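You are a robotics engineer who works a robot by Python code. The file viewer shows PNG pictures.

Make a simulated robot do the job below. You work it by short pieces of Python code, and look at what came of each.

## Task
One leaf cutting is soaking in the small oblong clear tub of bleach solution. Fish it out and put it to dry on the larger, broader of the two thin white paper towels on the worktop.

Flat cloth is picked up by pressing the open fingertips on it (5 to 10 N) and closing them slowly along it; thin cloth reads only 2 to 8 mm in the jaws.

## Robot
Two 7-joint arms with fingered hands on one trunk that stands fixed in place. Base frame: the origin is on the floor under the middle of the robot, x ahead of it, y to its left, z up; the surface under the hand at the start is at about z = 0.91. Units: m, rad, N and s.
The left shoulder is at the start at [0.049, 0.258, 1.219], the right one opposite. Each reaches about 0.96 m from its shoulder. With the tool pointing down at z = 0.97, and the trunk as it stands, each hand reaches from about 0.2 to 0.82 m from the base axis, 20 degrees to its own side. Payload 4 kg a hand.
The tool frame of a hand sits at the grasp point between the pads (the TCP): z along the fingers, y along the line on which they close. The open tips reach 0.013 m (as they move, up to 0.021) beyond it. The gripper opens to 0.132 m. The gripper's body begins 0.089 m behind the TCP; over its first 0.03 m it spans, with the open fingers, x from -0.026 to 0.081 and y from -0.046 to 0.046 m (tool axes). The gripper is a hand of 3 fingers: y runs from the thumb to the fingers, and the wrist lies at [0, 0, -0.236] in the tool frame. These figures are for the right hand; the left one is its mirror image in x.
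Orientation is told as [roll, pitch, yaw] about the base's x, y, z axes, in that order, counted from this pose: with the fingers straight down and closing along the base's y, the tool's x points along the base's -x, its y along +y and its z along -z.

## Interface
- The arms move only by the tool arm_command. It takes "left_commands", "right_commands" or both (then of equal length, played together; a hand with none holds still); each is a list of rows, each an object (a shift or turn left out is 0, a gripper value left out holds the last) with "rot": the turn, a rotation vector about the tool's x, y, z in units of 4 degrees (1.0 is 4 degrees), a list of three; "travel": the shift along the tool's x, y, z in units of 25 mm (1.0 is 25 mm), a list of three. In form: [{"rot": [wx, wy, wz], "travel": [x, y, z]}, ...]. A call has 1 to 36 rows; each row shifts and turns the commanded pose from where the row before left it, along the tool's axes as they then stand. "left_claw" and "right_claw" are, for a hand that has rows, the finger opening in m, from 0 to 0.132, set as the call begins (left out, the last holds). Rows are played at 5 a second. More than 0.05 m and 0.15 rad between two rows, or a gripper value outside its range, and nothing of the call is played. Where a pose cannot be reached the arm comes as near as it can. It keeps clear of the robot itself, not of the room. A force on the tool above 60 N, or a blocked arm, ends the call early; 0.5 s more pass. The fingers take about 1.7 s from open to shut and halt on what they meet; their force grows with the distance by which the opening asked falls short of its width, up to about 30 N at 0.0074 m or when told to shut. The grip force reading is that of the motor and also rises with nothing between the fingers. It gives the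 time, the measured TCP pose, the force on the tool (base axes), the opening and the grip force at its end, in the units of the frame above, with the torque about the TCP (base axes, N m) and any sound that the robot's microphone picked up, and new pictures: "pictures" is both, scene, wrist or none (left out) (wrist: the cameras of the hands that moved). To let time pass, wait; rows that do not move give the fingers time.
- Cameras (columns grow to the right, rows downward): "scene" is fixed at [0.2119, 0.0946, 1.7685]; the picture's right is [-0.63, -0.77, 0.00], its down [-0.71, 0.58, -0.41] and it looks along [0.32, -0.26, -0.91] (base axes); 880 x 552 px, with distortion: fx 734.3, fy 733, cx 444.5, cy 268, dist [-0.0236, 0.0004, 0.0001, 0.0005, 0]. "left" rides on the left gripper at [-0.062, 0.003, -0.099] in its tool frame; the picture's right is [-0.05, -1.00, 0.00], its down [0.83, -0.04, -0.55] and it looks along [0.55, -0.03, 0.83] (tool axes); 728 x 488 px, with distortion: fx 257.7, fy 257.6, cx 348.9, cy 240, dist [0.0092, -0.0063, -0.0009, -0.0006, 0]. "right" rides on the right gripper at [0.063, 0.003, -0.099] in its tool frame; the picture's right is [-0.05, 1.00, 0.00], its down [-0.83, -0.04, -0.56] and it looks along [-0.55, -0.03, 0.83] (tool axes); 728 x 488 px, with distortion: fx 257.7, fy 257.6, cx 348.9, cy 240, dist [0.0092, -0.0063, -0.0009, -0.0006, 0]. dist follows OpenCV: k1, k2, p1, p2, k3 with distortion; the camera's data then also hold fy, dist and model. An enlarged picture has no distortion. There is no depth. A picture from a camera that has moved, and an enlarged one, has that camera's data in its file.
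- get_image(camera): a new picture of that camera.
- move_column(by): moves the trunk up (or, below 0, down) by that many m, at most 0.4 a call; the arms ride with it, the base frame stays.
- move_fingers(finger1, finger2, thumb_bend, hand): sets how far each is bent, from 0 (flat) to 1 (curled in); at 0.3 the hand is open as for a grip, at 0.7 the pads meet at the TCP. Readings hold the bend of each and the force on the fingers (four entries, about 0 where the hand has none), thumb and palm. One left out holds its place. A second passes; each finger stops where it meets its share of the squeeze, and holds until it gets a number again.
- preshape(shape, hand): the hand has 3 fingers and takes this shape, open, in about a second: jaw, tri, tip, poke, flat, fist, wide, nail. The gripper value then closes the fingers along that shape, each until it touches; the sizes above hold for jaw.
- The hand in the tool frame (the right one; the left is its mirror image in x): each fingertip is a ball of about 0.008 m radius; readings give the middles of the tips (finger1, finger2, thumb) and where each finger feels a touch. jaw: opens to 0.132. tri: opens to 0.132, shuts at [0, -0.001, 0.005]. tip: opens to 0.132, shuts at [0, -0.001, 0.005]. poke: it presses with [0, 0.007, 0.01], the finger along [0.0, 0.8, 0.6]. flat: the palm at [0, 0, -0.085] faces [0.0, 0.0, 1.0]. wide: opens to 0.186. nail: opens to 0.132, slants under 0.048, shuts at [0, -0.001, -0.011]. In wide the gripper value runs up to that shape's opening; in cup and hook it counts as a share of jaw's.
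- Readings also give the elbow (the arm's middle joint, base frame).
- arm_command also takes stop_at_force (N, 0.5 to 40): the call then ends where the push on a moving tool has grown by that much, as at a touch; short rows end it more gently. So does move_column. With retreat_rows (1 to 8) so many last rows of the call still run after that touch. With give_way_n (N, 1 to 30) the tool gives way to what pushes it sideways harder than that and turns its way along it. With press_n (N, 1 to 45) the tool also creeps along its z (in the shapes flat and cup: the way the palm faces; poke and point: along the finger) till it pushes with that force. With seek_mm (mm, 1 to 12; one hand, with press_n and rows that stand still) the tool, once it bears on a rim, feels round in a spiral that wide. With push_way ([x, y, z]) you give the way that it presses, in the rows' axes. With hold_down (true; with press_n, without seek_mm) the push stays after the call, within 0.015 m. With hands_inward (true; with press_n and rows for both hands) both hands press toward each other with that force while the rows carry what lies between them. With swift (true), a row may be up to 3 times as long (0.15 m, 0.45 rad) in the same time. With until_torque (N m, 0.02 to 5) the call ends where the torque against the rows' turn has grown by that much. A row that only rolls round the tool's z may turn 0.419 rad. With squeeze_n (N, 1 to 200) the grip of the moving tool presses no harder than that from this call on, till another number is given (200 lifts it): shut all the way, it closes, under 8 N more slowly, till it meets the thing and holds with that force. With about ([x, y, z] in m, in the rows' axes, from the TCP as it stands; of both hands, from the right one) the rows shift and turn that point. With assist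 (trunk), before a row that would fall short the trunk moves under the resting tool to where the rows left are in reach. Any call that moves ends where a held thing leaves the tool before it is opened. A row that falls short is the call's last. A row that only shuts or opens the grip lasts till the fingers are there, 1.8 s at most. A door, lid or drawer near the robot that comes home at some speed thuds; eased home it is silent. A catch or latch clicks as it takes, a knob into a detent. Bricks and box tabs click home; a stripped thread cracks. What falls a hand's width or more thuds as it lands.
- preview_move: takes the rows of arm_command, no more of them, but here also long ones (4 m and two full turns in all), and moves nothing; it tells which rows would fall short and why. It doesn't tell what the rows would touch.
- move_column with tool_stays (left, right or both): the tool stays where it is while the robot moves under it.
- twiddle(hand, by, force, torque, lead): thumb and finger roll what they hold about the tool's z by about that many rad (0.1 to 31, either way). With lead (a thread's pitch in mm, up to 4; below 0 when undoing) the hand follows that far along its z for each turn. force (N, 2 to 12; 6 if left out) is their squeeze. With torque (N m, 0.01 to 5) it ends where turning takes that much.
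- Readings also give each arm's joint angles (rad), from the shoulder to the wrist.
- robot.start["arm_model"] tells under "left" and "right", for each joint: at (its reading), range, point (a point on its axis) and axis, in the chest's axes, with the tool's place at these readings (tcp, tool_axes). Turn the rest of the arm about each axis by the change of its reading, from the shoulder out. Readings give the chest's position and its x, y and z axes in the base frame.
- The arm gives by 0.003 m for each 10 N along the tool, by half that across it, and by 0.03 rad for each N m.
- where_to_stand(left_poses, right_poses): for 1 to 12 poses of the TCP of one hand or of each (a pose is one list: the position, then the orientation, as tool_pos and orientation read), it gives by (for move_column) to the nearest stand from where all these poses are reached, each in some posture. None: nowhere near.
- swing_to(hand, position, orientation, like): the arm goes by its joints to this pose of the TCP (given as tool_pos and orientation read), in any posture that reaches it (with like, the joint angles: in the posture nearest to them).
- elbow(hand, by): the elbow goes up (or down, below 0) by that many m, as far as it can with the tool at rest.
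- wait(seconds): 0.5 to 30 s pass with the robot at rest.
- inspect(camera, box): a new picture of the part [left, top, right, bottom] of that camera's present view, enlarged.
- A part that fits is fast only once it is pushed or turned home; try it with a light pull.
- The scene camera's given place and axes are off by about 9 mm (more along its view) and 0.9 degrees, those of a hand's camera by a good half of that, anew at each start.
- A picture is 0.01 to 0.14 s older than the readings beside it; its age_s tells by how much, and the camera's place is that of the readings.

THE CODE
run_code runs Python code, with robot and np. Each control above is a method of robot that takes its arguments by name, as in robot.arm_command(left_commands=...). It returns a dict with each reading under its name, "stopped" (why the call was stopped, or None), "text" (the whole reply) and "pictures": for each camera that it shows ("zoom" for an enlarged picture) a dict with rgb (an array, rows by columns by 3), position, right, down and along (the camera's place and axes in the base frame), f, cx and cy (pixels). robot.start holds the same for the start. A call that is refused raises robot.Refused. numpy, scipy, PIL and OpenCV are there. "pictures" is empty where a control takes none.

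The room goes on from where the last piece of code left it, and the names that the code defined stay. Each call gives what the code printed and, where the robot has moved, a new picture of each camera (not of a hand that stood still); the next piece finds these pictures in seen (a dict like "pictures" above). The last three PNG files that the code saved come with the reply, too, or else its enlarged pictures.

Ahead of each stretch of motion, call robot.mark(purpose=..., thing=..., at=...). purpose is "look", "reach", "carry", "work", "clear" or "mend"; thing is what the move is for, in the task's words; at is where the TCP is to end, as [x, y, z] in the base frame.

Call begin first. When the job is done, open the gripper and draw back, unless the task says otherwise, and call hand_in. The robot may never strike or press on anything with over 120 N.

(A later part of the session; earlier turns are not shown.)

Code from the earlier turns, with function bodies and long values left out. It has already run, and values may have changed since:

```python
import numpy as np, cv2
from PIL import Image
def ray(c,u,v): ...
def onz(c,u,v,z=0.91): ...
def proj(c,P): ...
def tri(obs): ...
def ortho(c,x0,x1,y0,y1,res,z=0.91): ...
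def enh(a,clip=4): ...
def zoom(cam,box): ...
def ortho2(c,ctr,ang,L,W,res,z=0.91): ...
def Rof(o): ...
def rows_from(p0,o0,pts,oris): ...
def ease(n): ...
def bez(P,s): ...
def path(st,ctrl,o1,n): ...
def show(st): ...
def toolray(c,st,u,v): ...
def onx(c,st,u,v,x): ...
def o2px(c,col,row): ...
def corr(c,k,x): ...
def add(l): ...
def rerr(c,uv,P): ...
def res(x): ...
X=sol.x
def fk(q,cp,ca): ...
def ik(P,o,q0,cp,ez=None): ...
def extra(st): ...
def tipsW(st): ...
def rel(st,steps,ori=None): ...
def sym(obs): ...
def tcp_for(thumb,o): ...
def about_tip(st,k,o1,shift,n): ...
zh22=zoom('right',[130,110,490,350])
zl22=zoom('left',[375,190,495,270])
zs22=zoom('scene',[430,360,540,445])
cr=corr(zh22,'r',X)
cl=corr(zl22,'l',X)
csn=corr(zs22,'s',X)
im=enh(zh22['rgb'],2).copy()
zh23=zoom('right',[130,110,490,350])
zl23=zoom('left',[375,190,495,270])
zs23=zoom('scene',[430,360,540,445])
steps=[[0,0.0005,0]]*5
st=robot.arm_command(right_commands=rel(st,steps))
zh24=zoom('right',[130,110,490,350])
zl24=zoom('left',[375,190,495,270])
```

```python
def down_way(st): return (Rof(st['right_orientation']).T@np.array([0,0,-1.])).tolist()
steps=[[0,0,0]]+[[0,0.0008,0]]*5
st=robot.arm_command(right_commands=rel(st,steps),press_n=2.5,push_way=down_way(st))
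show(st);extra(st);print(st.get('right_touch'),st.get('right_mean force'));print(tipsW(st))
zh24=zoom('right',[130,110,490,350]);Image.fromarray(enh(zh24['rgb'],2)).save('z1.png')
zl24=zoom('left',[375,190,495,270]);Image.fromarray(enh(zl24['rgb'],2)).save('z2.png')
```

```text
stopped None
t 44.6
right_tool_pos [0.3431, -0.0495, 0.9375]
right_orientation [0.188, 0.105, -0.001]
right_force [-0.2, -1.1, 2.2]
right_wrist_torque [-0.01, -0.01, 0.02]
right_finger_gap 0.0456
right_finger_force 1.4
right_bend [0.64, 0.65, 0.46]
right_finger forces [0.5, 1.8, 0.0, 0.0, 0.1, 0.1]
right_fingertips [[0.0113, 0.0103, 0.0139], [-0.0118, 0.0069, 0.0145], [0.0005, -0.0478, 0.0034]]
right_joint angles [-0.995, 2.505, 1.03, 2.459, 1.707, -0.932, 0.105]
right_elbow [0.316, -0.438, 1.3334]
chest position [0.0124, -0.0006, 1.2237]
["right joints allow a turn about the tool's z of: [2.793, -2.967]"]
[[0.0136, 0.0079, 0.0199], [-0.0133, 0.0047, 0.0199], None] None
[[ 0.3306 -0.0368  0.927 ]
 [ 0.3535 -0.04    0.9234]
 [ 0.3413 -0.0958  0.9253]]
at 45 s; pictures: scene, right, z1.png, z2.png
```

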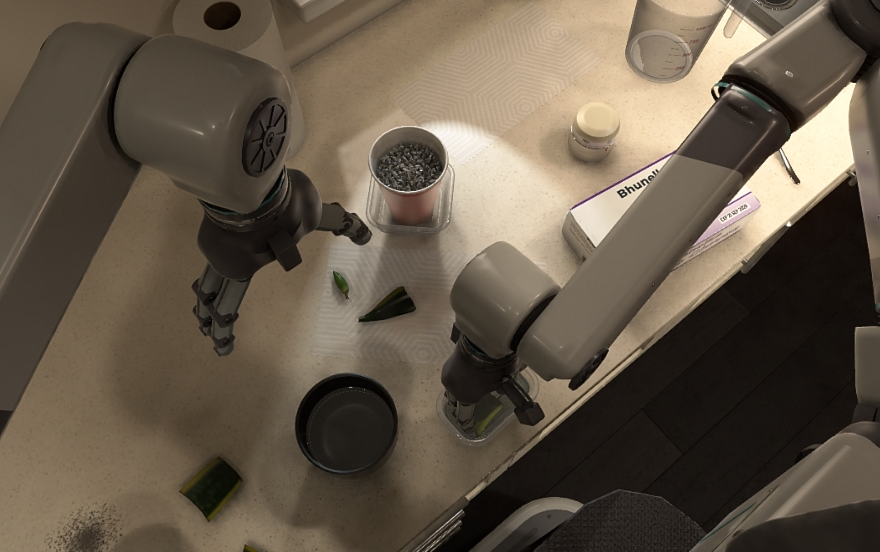

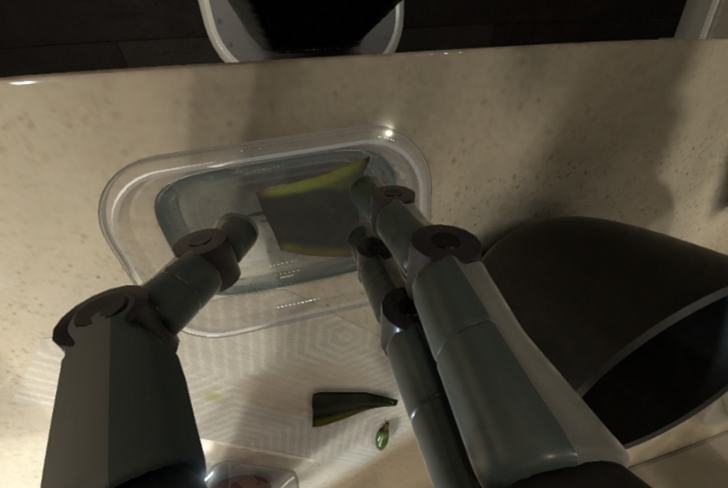

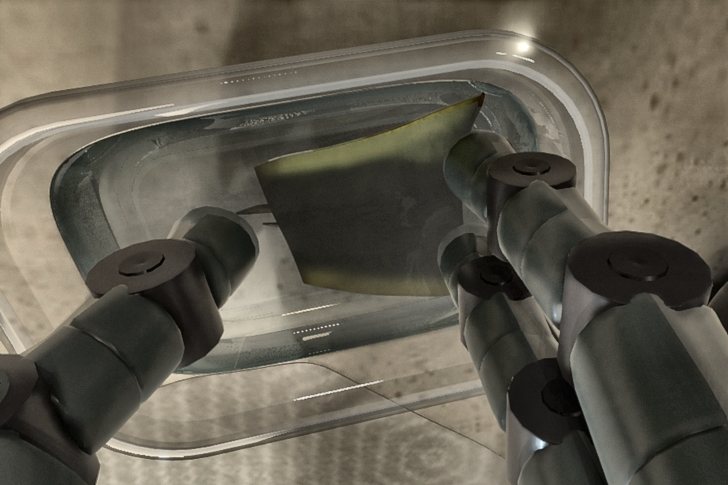

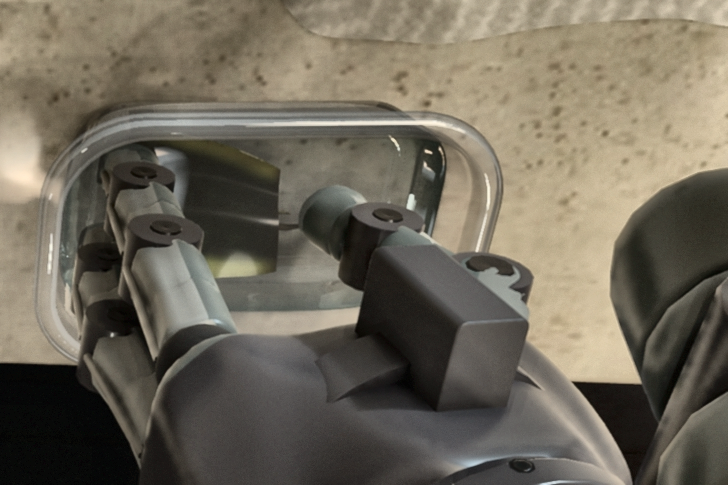

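```python
cr=corr(zh24,'r',X);cl=corr(zl24,'l',X)
print('narrow far',tri([(cr,303,282),(cl,280,170)]),'near',tri([(cr,254,166),(cl,276,273)]))
print('root',tri([(cr,236,211),(cl,299,226)]))
c3=corr(zh23,'r',X);l3=corr(zl23,'l',X)
print('before far',tri([(c3,309,279),(l3,287,165)]),'near',tri([(c3,259,166),(l3,285,266)]),'root',tri([(c3,244,210),(l3,311,220)]))
za=zoom('right',[300,140,420,280]);Image.fromarray(enh(za['rgb'],3)).save('z1.png')
zb2=zoom('left',[385,205,445,245]);Image.fromarray(enh(zb2['rgb'],3)).save('z2.png')
zs3=zoom('scene',[430,360,540,445]);Image.fromarray(enh(zs3['rgb'],3)).save('z3.png')
```

```text
narrow far (array([ 0.3559, -0.0781,  0.9239]), [0.0006, 0.0006]) near (array([ 0.3256, -0.0822,  0.9273]), [0.0008, 0.0008])
root (array([ 0.3369, -0.0888,  0.9206]), [0.0001, 0.0001])
before far (array([ 0.3565, -0.081 ,  0.9218]), [0.0001, 0.0001]) near (array([ 0.3264, -0.0859,  0.9246]), [0.0, 0.0]) root (array([ 0.3379, -0.0925,  0.9185]), [0.0002, 0.0002])
at 45 s; pictures: z1.png, z2.png, z3.png
```

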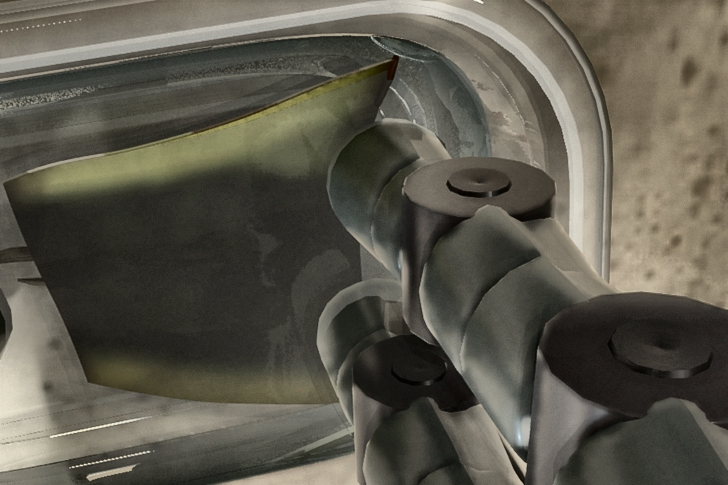

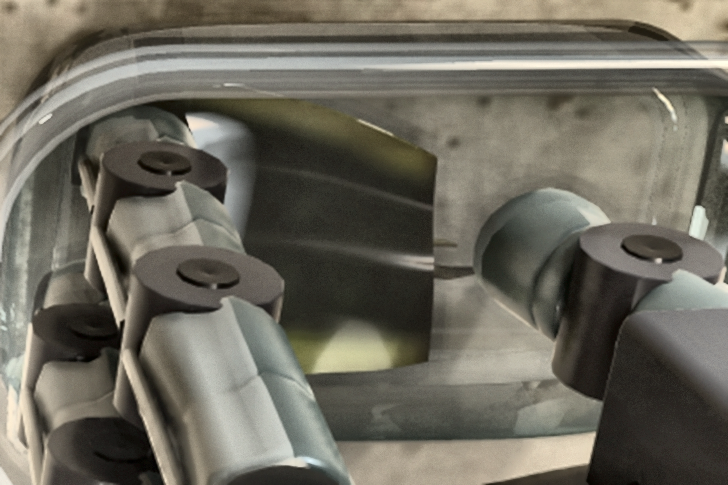

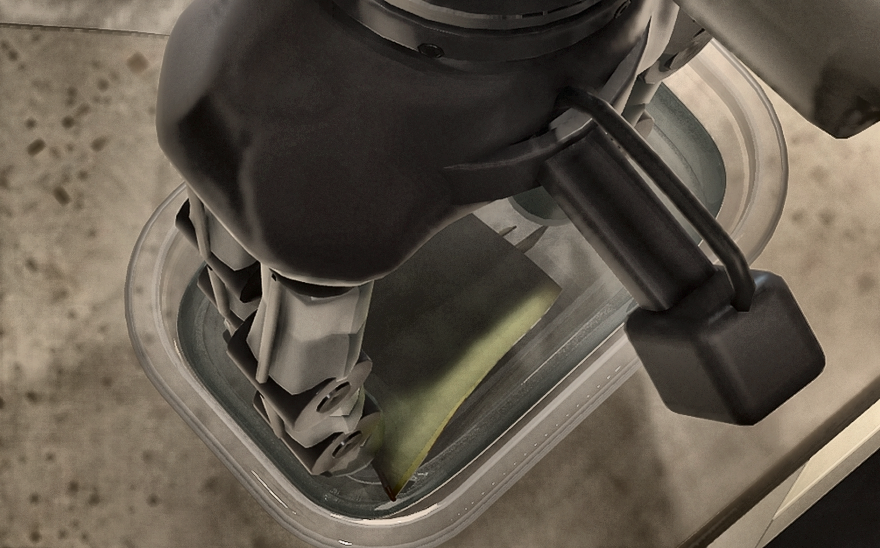

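```python
robot.mark(purpose='work',thing='leaf cutting in the tub of bleach solution',at=[0.346,-0.059,0.938])
steps=[[0.0003,-0.001,0.0003]]+[[0.0006,-0.002,0]]*4+[[0.0003,-0.001,0]]
st=robot.arm_command(right_commands=rel(st,steps),press_n=1.2,push_way=down_way(st))
show(st);extra(st);print(st.get('right_touch'),st.get('right_mean force'));print(tipsW(st))
zh25=zoom('right',[130,110,490,350]);Image.fromarray(enh(zh25['rgb'],2)).save('z1.png')
zl25=zoom('left',[375,190,495,270]);Image.fromarray(enh(zl25['rgb'],2)).save('z2.png')
zs25=zoom('scene',[430,360,540,445]);Image.fromarray(enh(zs25['rgb'],3)).save('z3.png')
```

```text
stopped None
t 46.3
right_tool_pos [0.3465, -0.0579, 0.9385]
right_orientation [0.188, 0.105, -0.001]
right_force [-0.5, -0.2, 0.0]
right_wrist_torque [0.05, -0.04, 0.0]
right_finger_gap 0.0456
right_finger_force 0.3
right_bend [0.64, 0.64, 0.46]
right_finger forces [0.3, 0.8, 0.0, 0.1, 0.1, 0.0]
right_fingertips [[0.0113, 0.0103, 0.0139], [-0.012, 0.009, 0.0141], [0.0005, -0.0478, 0.0034]]
right_joint angles [-0.986, 2.473, 1.016, 2.464, 1.714, -0.937, 0.075]
right_elbow [0.3099, -0.4486, 1.3336]
chest position [0.0125, -0.0005, 1.2236]
["right joints allow a turn about the tool's z of: [2.967, -2.967]"]
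[None, [-0.0133, 0.0069, 0.0208], None] None
[[ 0.334  -0.0452  0.928 ]
 [ 0.3572 -0.0464  0.9251]
 [ 0.3447 -0.1042  0.9263]]
at 46 s; pictures: scene, right, z1.png, z2.png, z3.png
```

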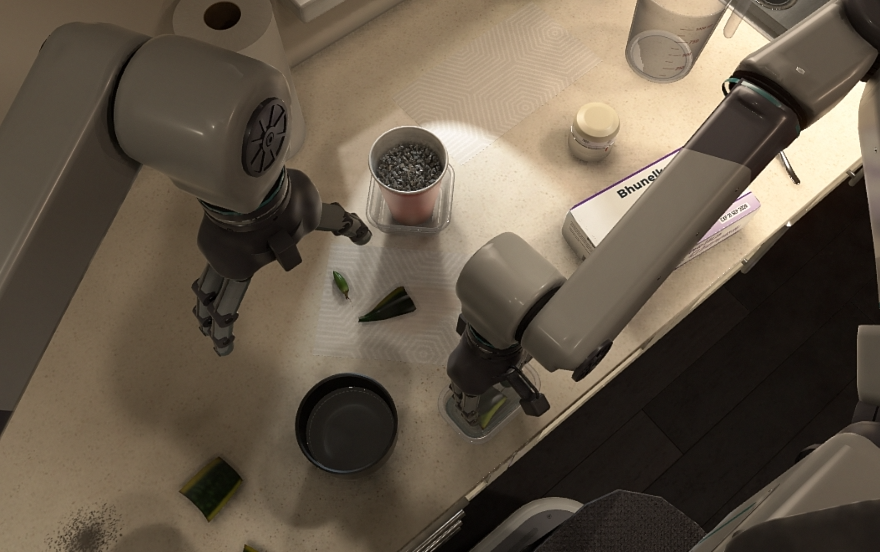

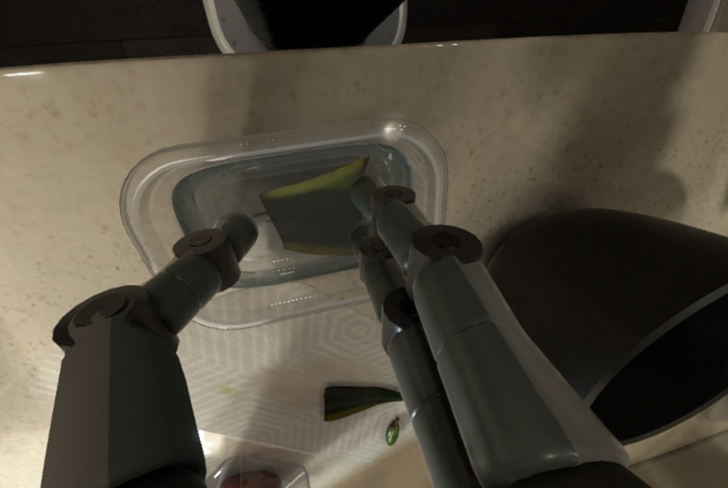

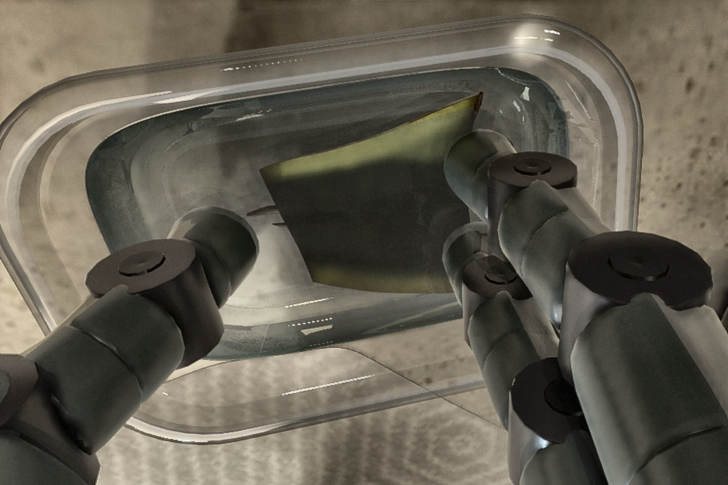

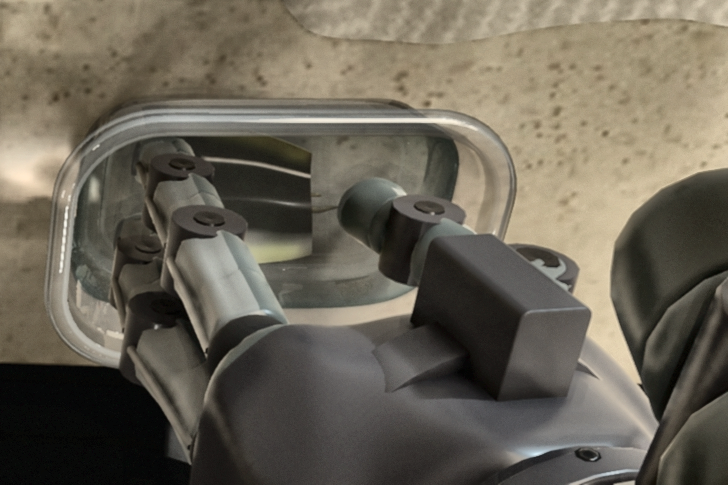

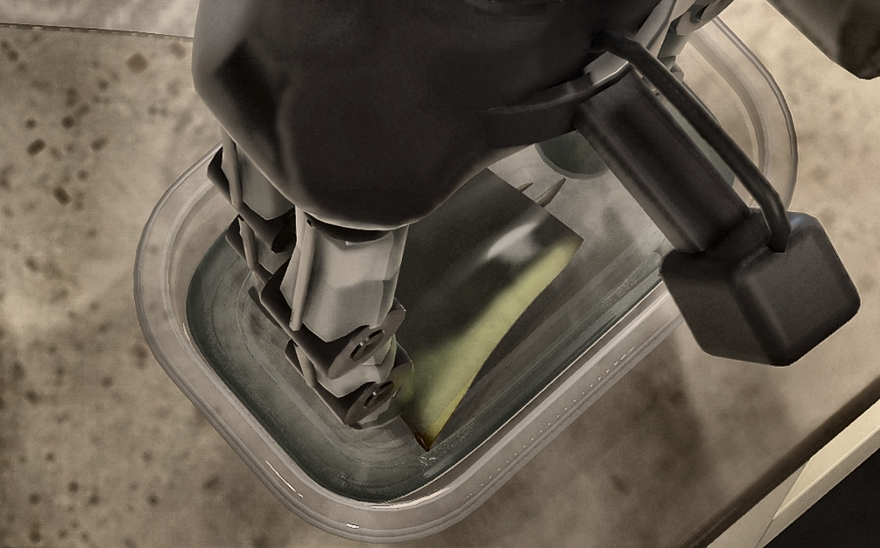

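```python
robot.mark(purpose='work',thing='leaf cutting in the tub of bleach solution',at=[0.346,-0.0555,0.941])
p_start=np.array(st['right_tool_pos'])
st=robot.arm_command(right_commands=rel(st,[[0,0,0.002],[0,0,0.002],[0,0.0012,0.0005],[0,0.0012,-0.0005]]))
print(st['stopped'],st['right_tool_pos'])
if st['stopped'] and 'held thing' in st['stopped']:
    d=p_start+[0,0.0024,0.004]-np.array(st['right_tool_pos']);d[0]=0
    st=robot.arm_command(right_commands=rel(st,[[0,0,d[2]+0.0005],[0,d[1]/2,0],[0,d[1]/2,-0.0005]]))
show(st);extra(st);print(st.get('right_touch'));print(tipsW(st))
zh26=zoom('right',[130,110,490,350]);Image.fromarray(enh(zh26['rgb'],2)).save('z1.png')
zh26b=zoom('right',[310,145,430,275]);cr=corr(zh26b,'r',X)
im=enh(zh26b['rgb'],3).copy()
for t,zc_ in zip(tipsW(st)[:2],(0.9205,0.917)):
    P=np.array([t[0],t[1],zc_]);uv=proj(cr,P);cv2.circle(im,tuple(int(round(a)) for a in uv),3,(255,0,0),-1)
    uv=proj(cr,t);cv2.circle(im,tuple(int(round(a)) for a in uv),int(0.008*cr['f']/((t-cr['position'])@cr['along'])),(0,255,255),1)
Image.fromarray(im).save('z2.png');print(cr['f'])
```

```text
None [0.3477, -0.0558, 0.9429]
stopped None
t 47.4
right_tool_pos [0.3477, -0.0558, 0.9429]
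right_orientation [0.188, 0.105, -0.001]
right_force [0.9, -0.2, 0.9]
right_wrist_torque [0.01, 0.04, -0.02]
right_finger_gap 0.0456
right_finger_force 0.0
right_bend [0.64, 0.64, 0.46]
right_finger forces [0.0, 0.0, 0.0, 0.1, 0.1, 0.0]
right_fingertips [[0.0113, 0.0103, 0.0139], [-0.0123, 0.0083, 0.0144], [0.0005, -0.0478, 0.0034]]
right_joint angles [-0.981, 2.478, 1.026, 2.461, 1.728, -0.942, 0.075]
right_elbow [0.3067, -0.4444, 1.3356]
chest position [0.0127, -0.0005, 1.2236]
["right joints allow a turn about the tool's z of: [2.967, -2.967]"]
None
[[ 0.3352 -0.0431  0.9324]
 [ 0.3586 -0.045   0.9291]
 [ 0.3459 -0.1021  0.9307]]
962.8
at 47 s; pictures: scene, right, z1.png, z2.png
```

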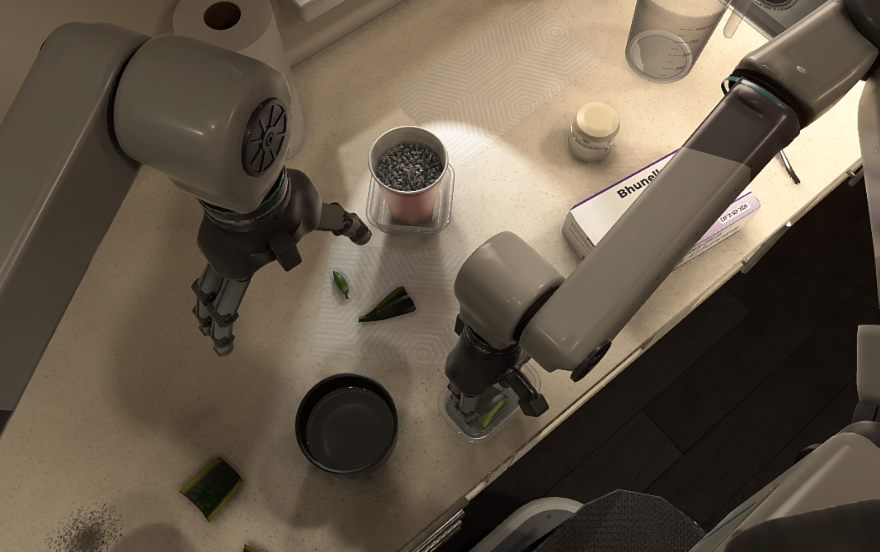

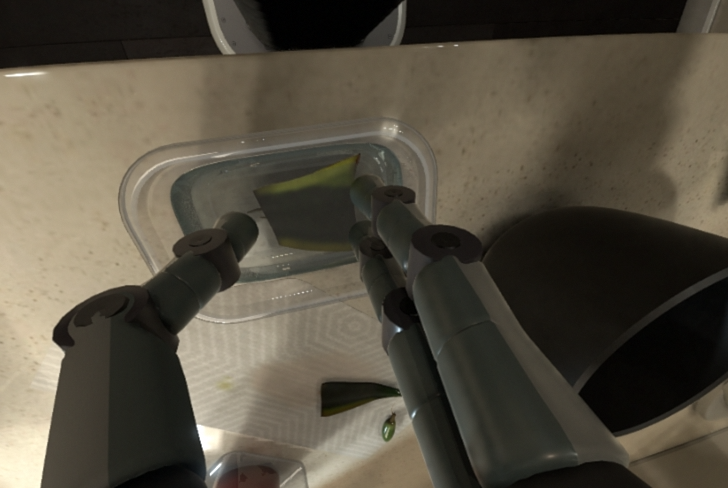

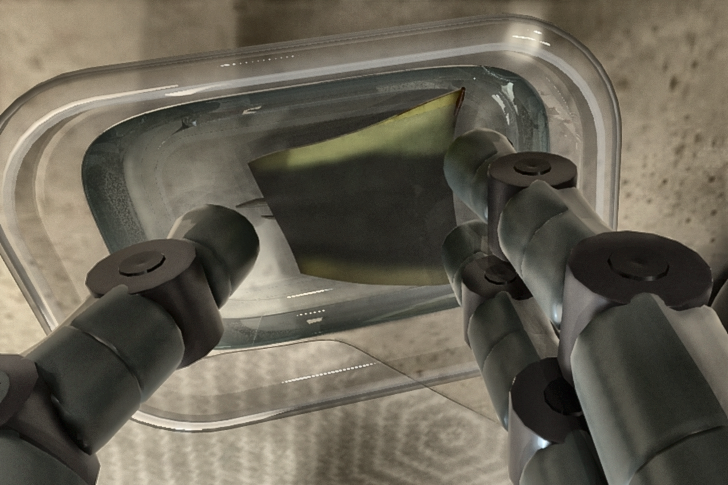

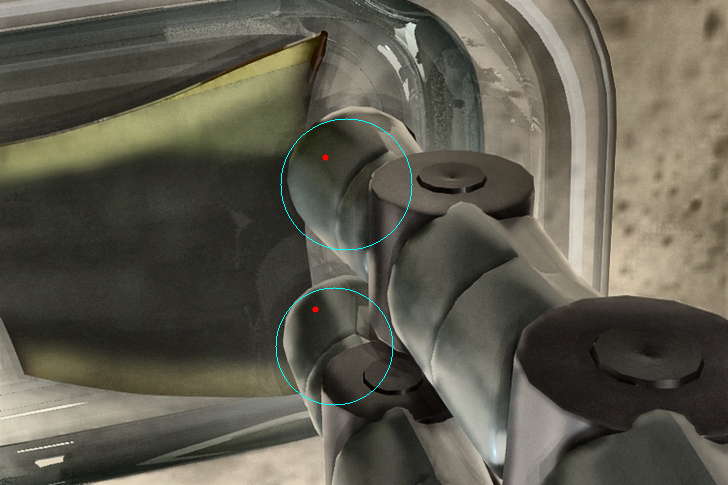

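```python
steps=[[-0.0005,-0.0008,-0.001],[-0.0005,-0.0002,-0.0012],[0,0,-0.001]]+[[0,0,-0.0007]]*4
st=robot.arm_command(right_commands=rel(st,steps),stop_at_force=2)
print(st['stopped'],st['right_force'],st['right_finger forces'],st.get('right_touch'));print(tipsW(st))
zh27=zoom('right',[130,110,490,350]);Image.fromarray(enh(zh27['rgb'],2)).save('z3.png')
if tipsW(st)[1][2]>0.9225:
    steps=[[0,0.0009,0]]*5
    st=robot.arm_command(right_commands=rel(st,steps),press_n=2,push_way=down_way(st))
    show(st);extra(st);print(st.get('right_touch'),st.get('right_mean force'));print(tipsW(st))
zh28=zoom('right',[130,110,490,350]);Image.fromarray(enh(zh28['rgb'],2)).save('z1.png')
zl28=zoom('left',[375,190,495,270]);Image.fromarray(enh(zl28['rgb'],2)).save('z2.png')
```

```text
stopped in row 7 (right hand): the force on the tool changed by as much as was asked; the commanded pose now lies on the row's line, as far along as the tool got [0.4, -0.2, 1.8] [0.3, 0.9, 0.0, 0.0, 0.0, 0.0] [None, [-0.0126, 0.0063, 0.022], None]
[[ 0.3336 -0.045   0.9264]
 [ 0.357  -0.0469  0.9231]
 [ 0.3443 -0.104   0.9247]]
stopped None
t 50.8
right_tool_pos [0.3463, -0.0538, 0.9377]
right_orientation [0.188, 0.105, -0.001]
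right_force [0.5, -0.7, 1.1]
right_wrist_torque [-0.03, -0.02, -0.01]
right_finger_gap 0.0456
right_finger_force 0.3
right_bend [0.64, 0.64, 0.46]
right_finger forces [0.0, 0.6, 0.1, 0.1, 0.7, 0.1]
right_fingertips [[0.0113, 0.0103, 0.0139], [-0.0123, 0.0083, 0.0144], [-0.0004, -0.0493, 0.0047]]
right_joint angles [-0.988, 2.496, 1.019, 2.457, 1.712, -0.93, 0.091]
right_elbow [0.3126, -0.4405, 1.3324]
chest position [0.0126, -0.0006, 1.2236]
["right joints allow a turn about the tool's z of: [2.967, -2.967]"]
[None, [-0.013, 0.0026, 0.0206], [0.0017, -0.047, 0.0119]] None
[[ 0.3338 -0.0411  0.9272]
 [ 0.3572 -0.043   0.9239]
 [ 0.3452 -0.1014  0.9239]]
at 51 s; pictures: scene, right, z3.png, z1.png, z2.png
```

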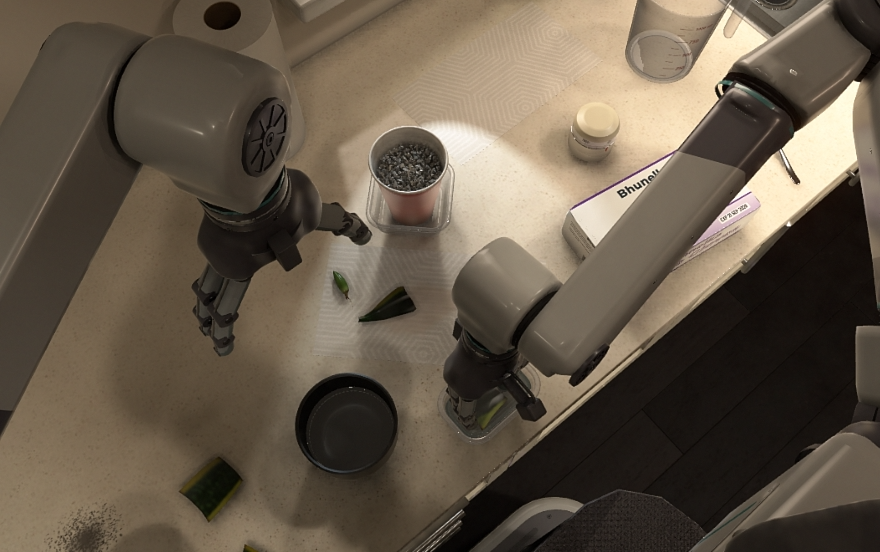

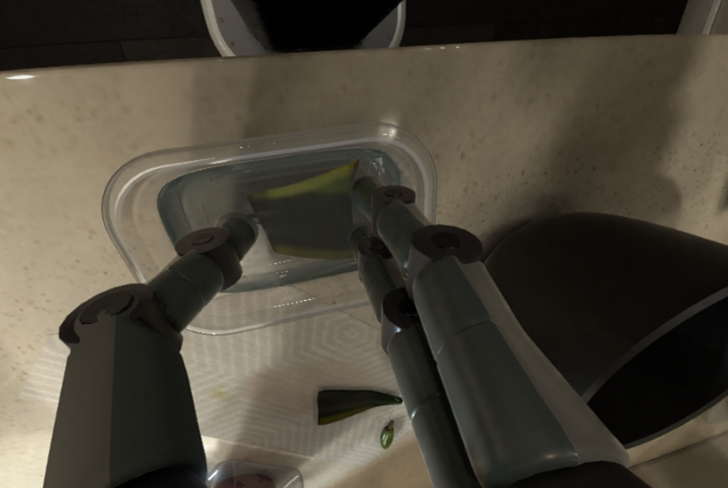

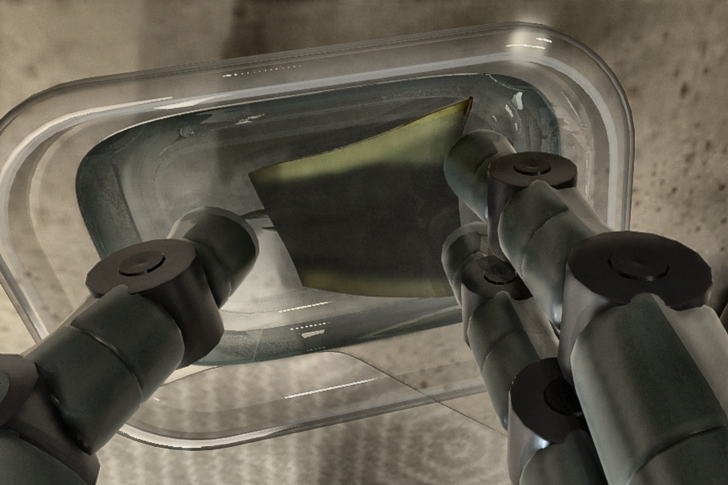

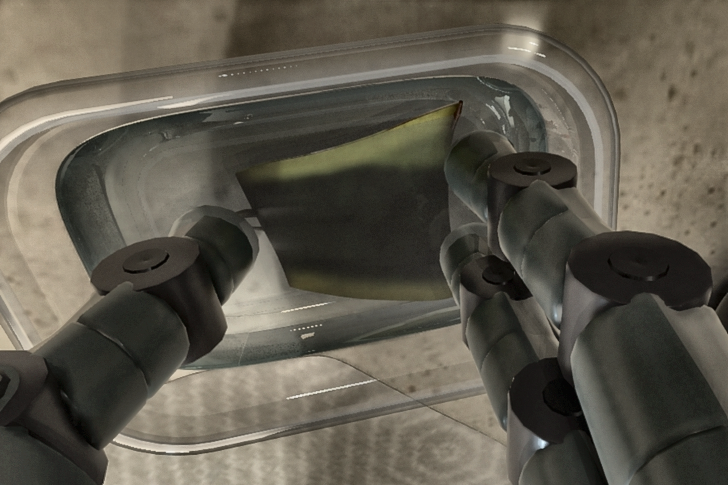

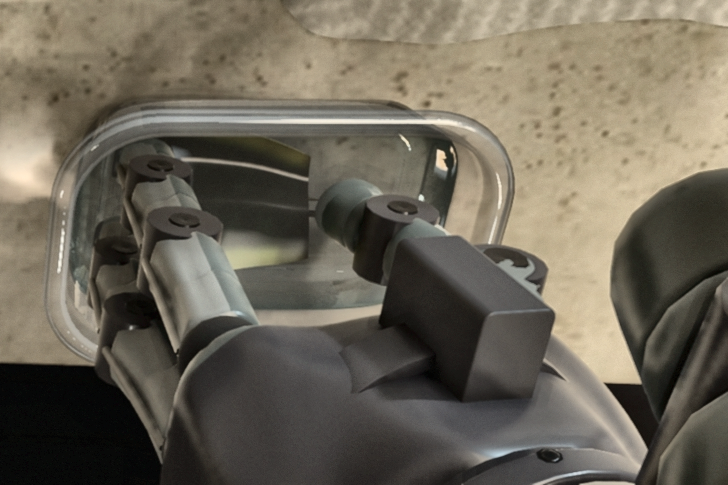

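```python
st=robot.move_fingers(thumb_bend=0.425,hand='right')
show(st);extra(st);print(st.get('right_touch'),st.get('right_mean force'));print(tipsW(st))
zh29=zoom('right',[130,110,490,350]);Image.fromarray(enh(zh29['rgb'],2)).save('z1.png')
zl29=zoom('left',[375,190,495,270]);Image.fromarray(enh(zl29['rgb'],2)).save('z2.png')
```

```text
stopped None
t 52.1
right_tool_pos [0.3465, -0.0534, 0.938]
right_orientation [0.188, 0.105, -0.002]
right_force [-0.1, 0.3, 2.4]
right_wrist_torque [-0.1, 0.01, -0.01]
right_finger_gap 0.0517
right_finger_force 1.1
right_bend [0.64, 0.64, 0.45]
right_finger forces [0.0, 0.0, 0.0, 0.1, 2.3, 0.0]
right_fingertips [[0.0113, 0.0103, 0.0139], [-0.0123, 0.0083, 0.0144], [0.0, -0.0551, 0.0051]]
right_joint angles [-0.988, 2.498, 1.021, 2.457, 1.714, -0.932, 0.091]
right_elbow [0.312, -0.4418, 1.3324]
chest position [0.0125, -0.0004, 1.2237]
[]
[None, None, [-0.0046, -0.062, 0.0126]] [0.26, 0.26, 1.13]
[[ 0.3341 -0.0407  0.9275]
 [ 0.3574 -0.0426  0.9242]
 [ 0.3448 -0.1066  0.9228]]
at 52 s; pictures: scene, right, z1.png, z2.png
```

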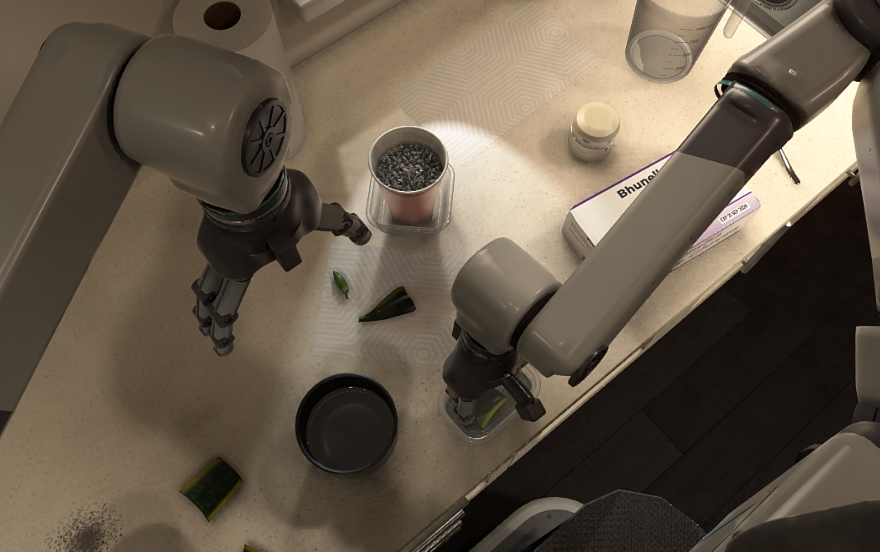

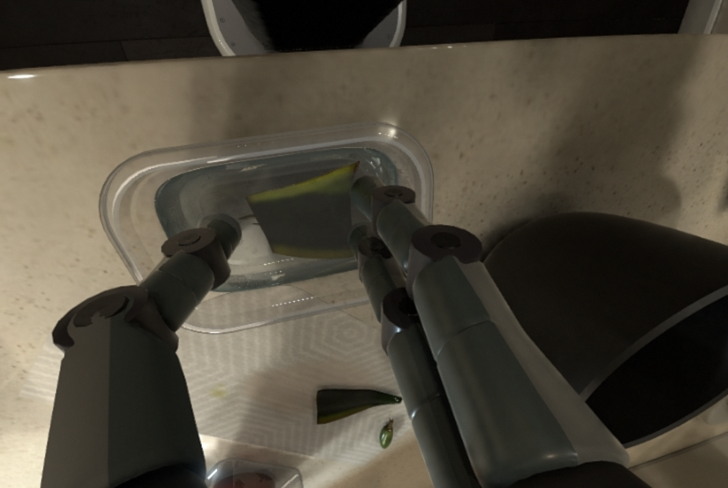

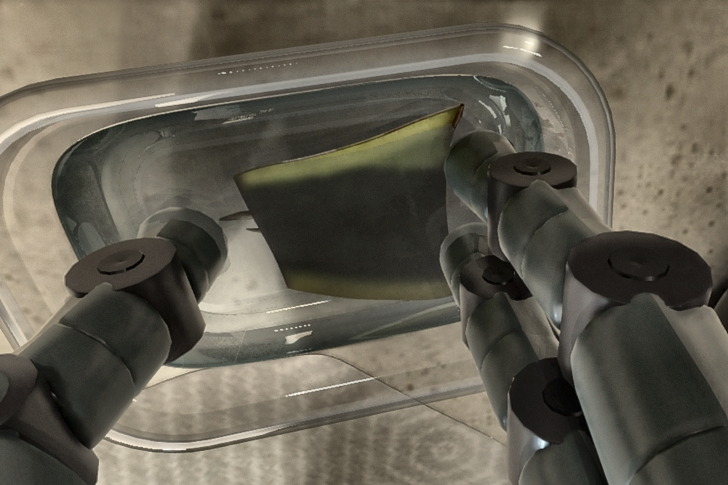

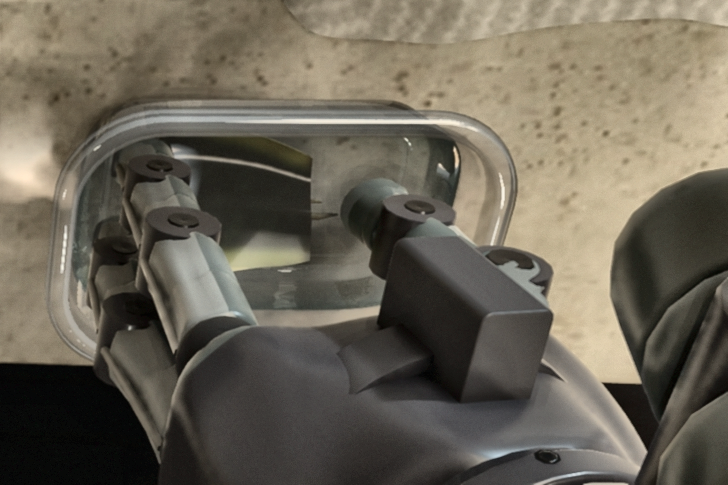

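```python
def hop(st,k,o1,ctrl,n):
    tp=np.array(st['right_fingertips']);t0=tipsW(st)[k];o0=np.array(st['right_orientation'])
    ss=ease(n);oris=[o0+(np.array(o1)-o0)*s for s in ss]
    pts=[t0+bez([[0,0,0]]+ctrl,s)-Rof(o)@tp[k] for s,o in zip(ss,oris)]
    return rows_from(st['right_tool_pos'],o0,pts,oris)
t_goal=tipsW(st)[1]+[0,-0.005,0.004]
st=robot.arm_command(right_commands=hop(st,1,[0.145,0.105,-0.002],[[0,0,0.007],[0,-0.005,0.006],[0,-0.005,0.004]],6))
print(st['stopped'],tipsW(st))
if st['stopped'] and 'held thing' in st['stopped']:
    d=t_goal-tipsW(st)[1]
    st=robot.arm_command(right_commands=hop(st,1,[0.145,0.105,-0.002],[[0,0,d[2]+0.002],list(d+[0,0,0.001]),list(d)],5))
show(st);extra(st);print(st.get('right_touch'));print(tipsW(st),t_goal)
zh30=zoom('right',[130,110,490,350]);Image.fromarray(enh(zh30['rgb'],2)).save('z1.png')
zh30b=zoom('right',[310,145,430,275]);cr=corr(zh30b,'r',X)
im=enh(zh30b['rgb'],3).copy()
for t,zc_ in zip(tipsW(st)[:2],(0.9205,0.917)):
    P=np.array([t[0],t[1],zc_]);uv=proj(cr,P);cv2.circle(im,tuple(int(round(a)) for a in uv),3,(255,0,0),-1)
    uv=proj(cr,t);cv2.circle(im,tuple(int(round(a)) for a in uv),int(0.008*cr['f']/((t-cr['position'])@cr['along'])),(0,255,255),1)
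Image.fromarray(im).save('z2.png')
```

```text
None [[ 0.3339 -0.046   0.9304]
 [ 0.3573 -0.048   0.9271]
 [ 0.3437 -0.1134  0.9293]]
stopped None
t 53.6
right_tool_pos [0.3464, -0.0583, 0.9413]
right_orientation [0.15, 0.106, -0.006]
right_force [0.2, 0.3, -0.4]
right_wrist_torque [-0.02, 0.02, -0.01]
right_finger_gap 0.0543
right_finger_force 0.1
right_bend [0.64, 0.64, 0.43]
right_finger forces [0.2, 0.1, 0.0, 0.1, 0.0, 0.0]
right_fingertips [[0.0113, 0.0103, 0.0139], [-0.0123, 0.0083, 0.0144], [0.0011, -0.0563, 0.0038]]
right_joint angles [-0.97, 2.51, 1.028, 2.454, 1.742, -0.963, 0.093]
right_elbow [0.3117, -0.4384, 1.342]
chest position [0.0127, -0.0005, 1.2236]
["right joints allow a turn about the tool's z of: [2.793, -2.967]"]
None
[[ 0.3339 -0.046   0.9304]
 [ 0.3573 -0.048   0.9271]
 [ 0.3437 -0.1134  0.9293]] [ 0.3574 -0.0476  0.9282]
at 54 s; pictures: scene, right, z1.png, z2.png
```

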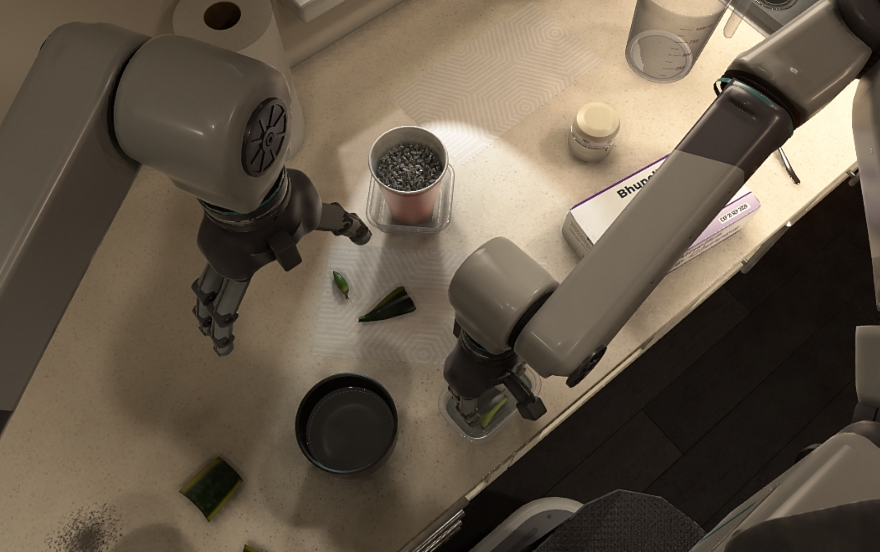

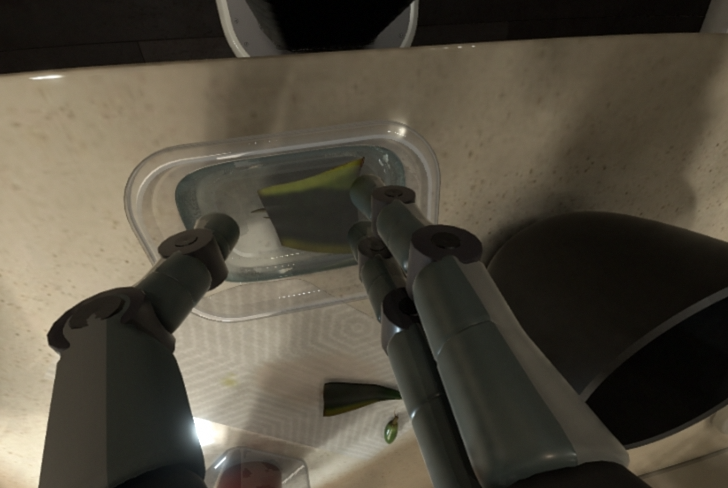

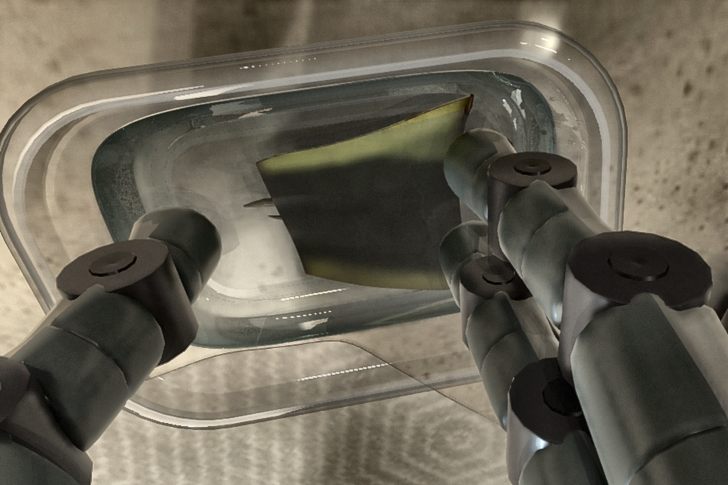

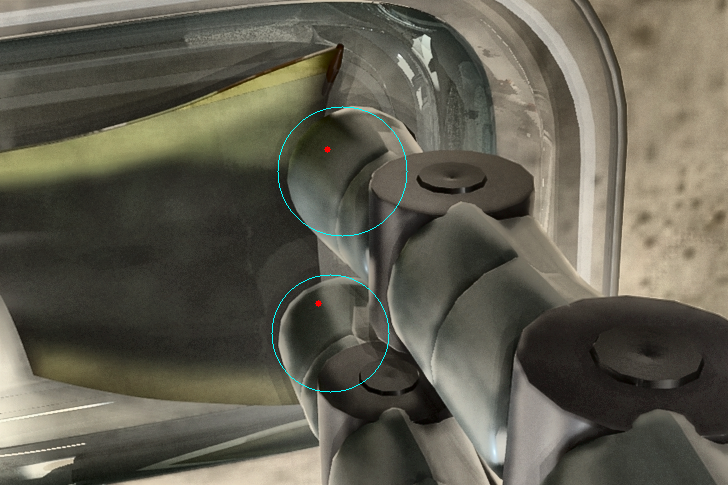

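```python
steps=[[0,-0.0012,-0.0003],[0,-0.0005,-0.0008]]+[[0,0,-0.0007]]*5
st=robot.arm_command(right_commands=rel(st,steps),stop_at_force=2)
print(st['stopped'],st['right_force'],st['right_finger forces'],st.get('right_touch'));print(tipsW(st))
zh27=zoom('right',[130,110,490,350]);Image.fromarray(enh(zh27['rgb'],2)).save('z3.png')
if tipsW(st)[1][2]>0.9225:
    steps=[[0,0.0008,0]]*5
    st=robot.arm_command(right_commands=rel(st,steps),press_n=2,push_way=down_way(st))
    show(st);extra(st);print(st.get('right_touch'),st.get('right_mean force'));print(tipsW(st))
zh28=zoom('right',[130,110,490,350]);Image.fromarray(enh(zh28['rgb'],2)).save('z1.png')
zl28=zoom('left',[375,190,495,270]);Image.fromarray(enh(zl28['rgb'],2)).save('z2.png')
```

```text
stopped in row 7 (right hand): the force on the tool changed by as much as was asked; the commanded pose now lies on the row's line, as far along as the tool got [-0.2, 0.2, 1.5] [0.3, 1.1, 0.0, 0.0, 0.2, 0.0] [[0.0146, 0.0074, 0.0196], [-0.0125, 0.0053, 0.0194], None]
[[ 0.3331 -0.0468  0.9277]
 [ 0.3565 -0.0488  0.9244]
 [ 0.3443 -0.1166  0.9258]]
stopped stopped in row 3 (right hand): the held thing left the tool; the commanded pose is now the measured one
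t 56.8
right_tool_pos [0.3441, -0.0595, 0.9386]
right_orientation [0.151, 0.104, -0.006]
right_force [0.2, -0.5, 0.6]
right_wrist_torque [0.0, 0.04, 0.04]
right_finger_gap 0.054
right_finger_force 0.8
right_bend [0.64, 0.64, 0.43]
right_finger forces [0.2, 0.6, 0.0, 0.0, 0.0, 0.1]
right_fingertips [[0.0113, 0.0103, 0.0139], [-0.0123, 0.0083, 0.0144], [-0.0004, -0.0569, 0.0046]]
right_joint angles [-0.972, 2.51, 1.019, 2.456, 1.731, -0.958, 0.094]
right_elbow [0.3147, -0.4361, 1.3402]
chest position [0.0126, -0.0006, 1.2236]
["right joints allow a turn about the tool's z of: [2.793, -2.967]", 'stopped in row 3 (right hand): the held thing left the tool; the commanded pose is now the measured one']
[None, [-0.0127, 0.0052, 0.021], None] None
[[ 0.3317 -0.0472  0.9276]
 [ 0.355  -0.0492  0.9244]
 [ 0.3428 -0.1151  0.9255]]
at 57 s; pictures: scene, z3.png, z1.png, z2.png
```

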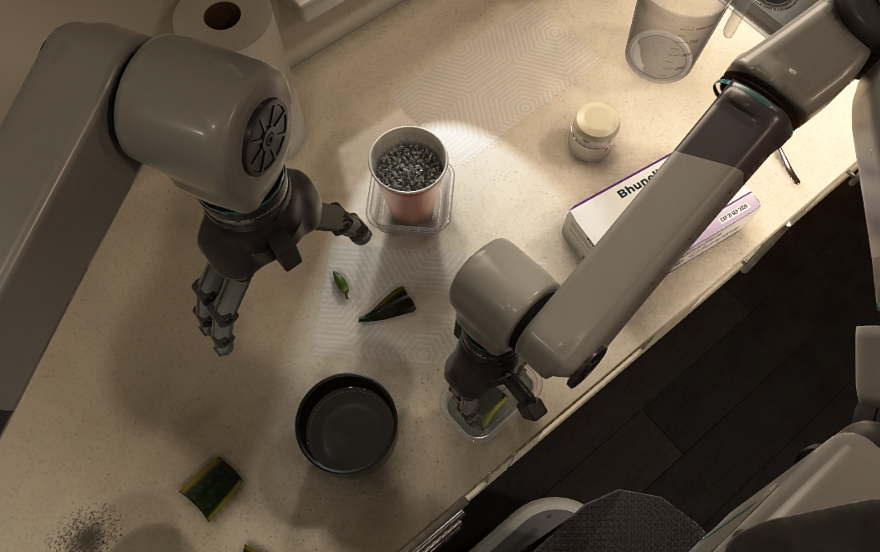

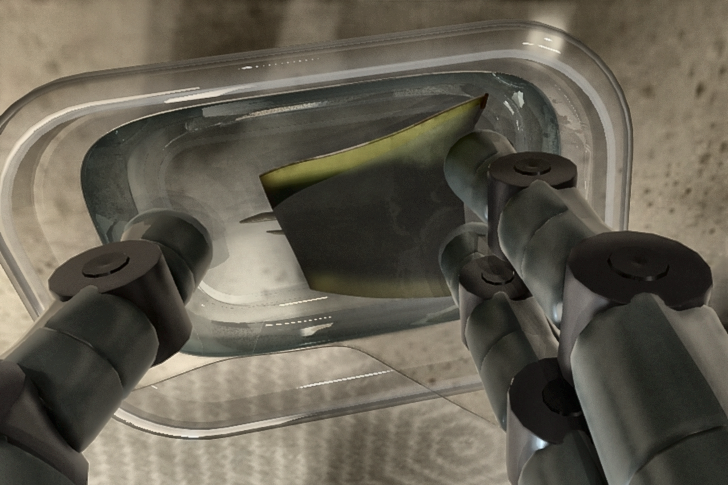

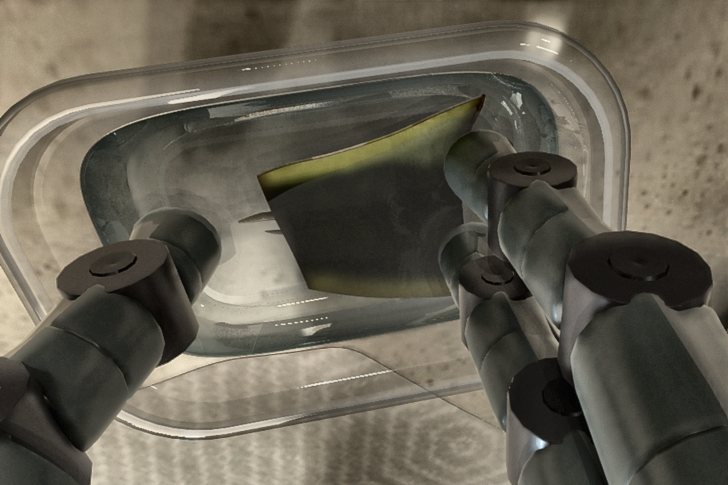

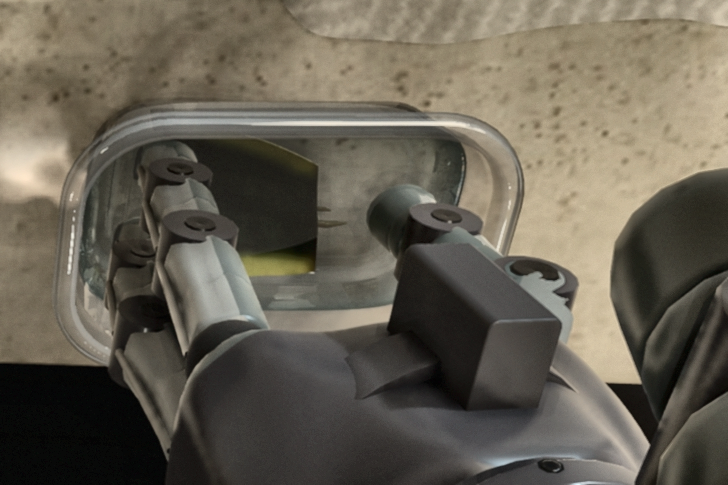

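```python
cr=corr(zh28,'r',X);cl=corr(zl28,'l',X)
print('narrow far',tri([(cr,309,289),(cl,319,166)]),'near',tri([(cr,257,176),(cl,316,271)]),'root',tri([(cr,238,221),(cl,346,223)]))
steps=[[0,0,0]]+[[0,0.0008,0]]*4
st=robot.arm_command(right_commands=rel(st,steps),press_n=2.5,push_way=down_way(st))
show(st);extra(st);print(st.get('right_touch'),st.get('right_mean force'));print(tipsW(st))
zh31=zoom('right',[130,110,490,350]);Image.fromarray(enh(zh31['rgb'],2)).save('z1.png')
zl31=zoom('left',[375,190,495,270]);Image.fromarray(enh(zl31['rgb'],2)).save('z2.png')
```

```text
narrow far (array([ 0.36  , -0.087 ,  0.9285]), [0.0002, 0.0002]) near (array([ 0.3301, -0.0916,  0.9326]), [0.0002, 0.0002]) root (array([ 0.3417, -0.0993,  0.9262]), [0.0001, 0.0001])
stopped None
t 58.1
right_tool_pos [0.3465, -0.0563, 0.937]
right_orientation [0.151, 0.104, -0.006]
right_force [0.5, 0.2, 2.4]
right_wrist_torque [0.01, -0.01, -0.02]
right_finger_gap 0.054
right_finger_force 0.5
right_bend [0.64, 0.64, 0.43]
right_finger forces [0.5, 1.6, 0.0, 0.1, 0.0, 0.1]
right_fingertips [[0.0113, 0.0103, 0.0139], [-0.0123, 0.0083, 0.0144], [-0.0004, -0.0569, 0.0046]]
right_joint angles [-0.976, 2.524, 1.021, 2.449, 1.73, -0.953, 0.101]
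right_elbow [0.314, -0.4335, 1.3387]
chest position [0.0125, -0.0006, 1.2237]
["right joints allow a turn about the tool's z of: [2.793, -2.967]"]
[[0.0143, 0.0043, 0.019], [-0.0134, 0.0037, 0.0196], None] None
[[ 0.3341 -0.044   0.926 ]
 [ 0.3574 -0.046   0.9228]
 [ 0.3452 -0.1119  0.9239]]
at 58 s; pictures: scene, right, z1.png, z2.png
```

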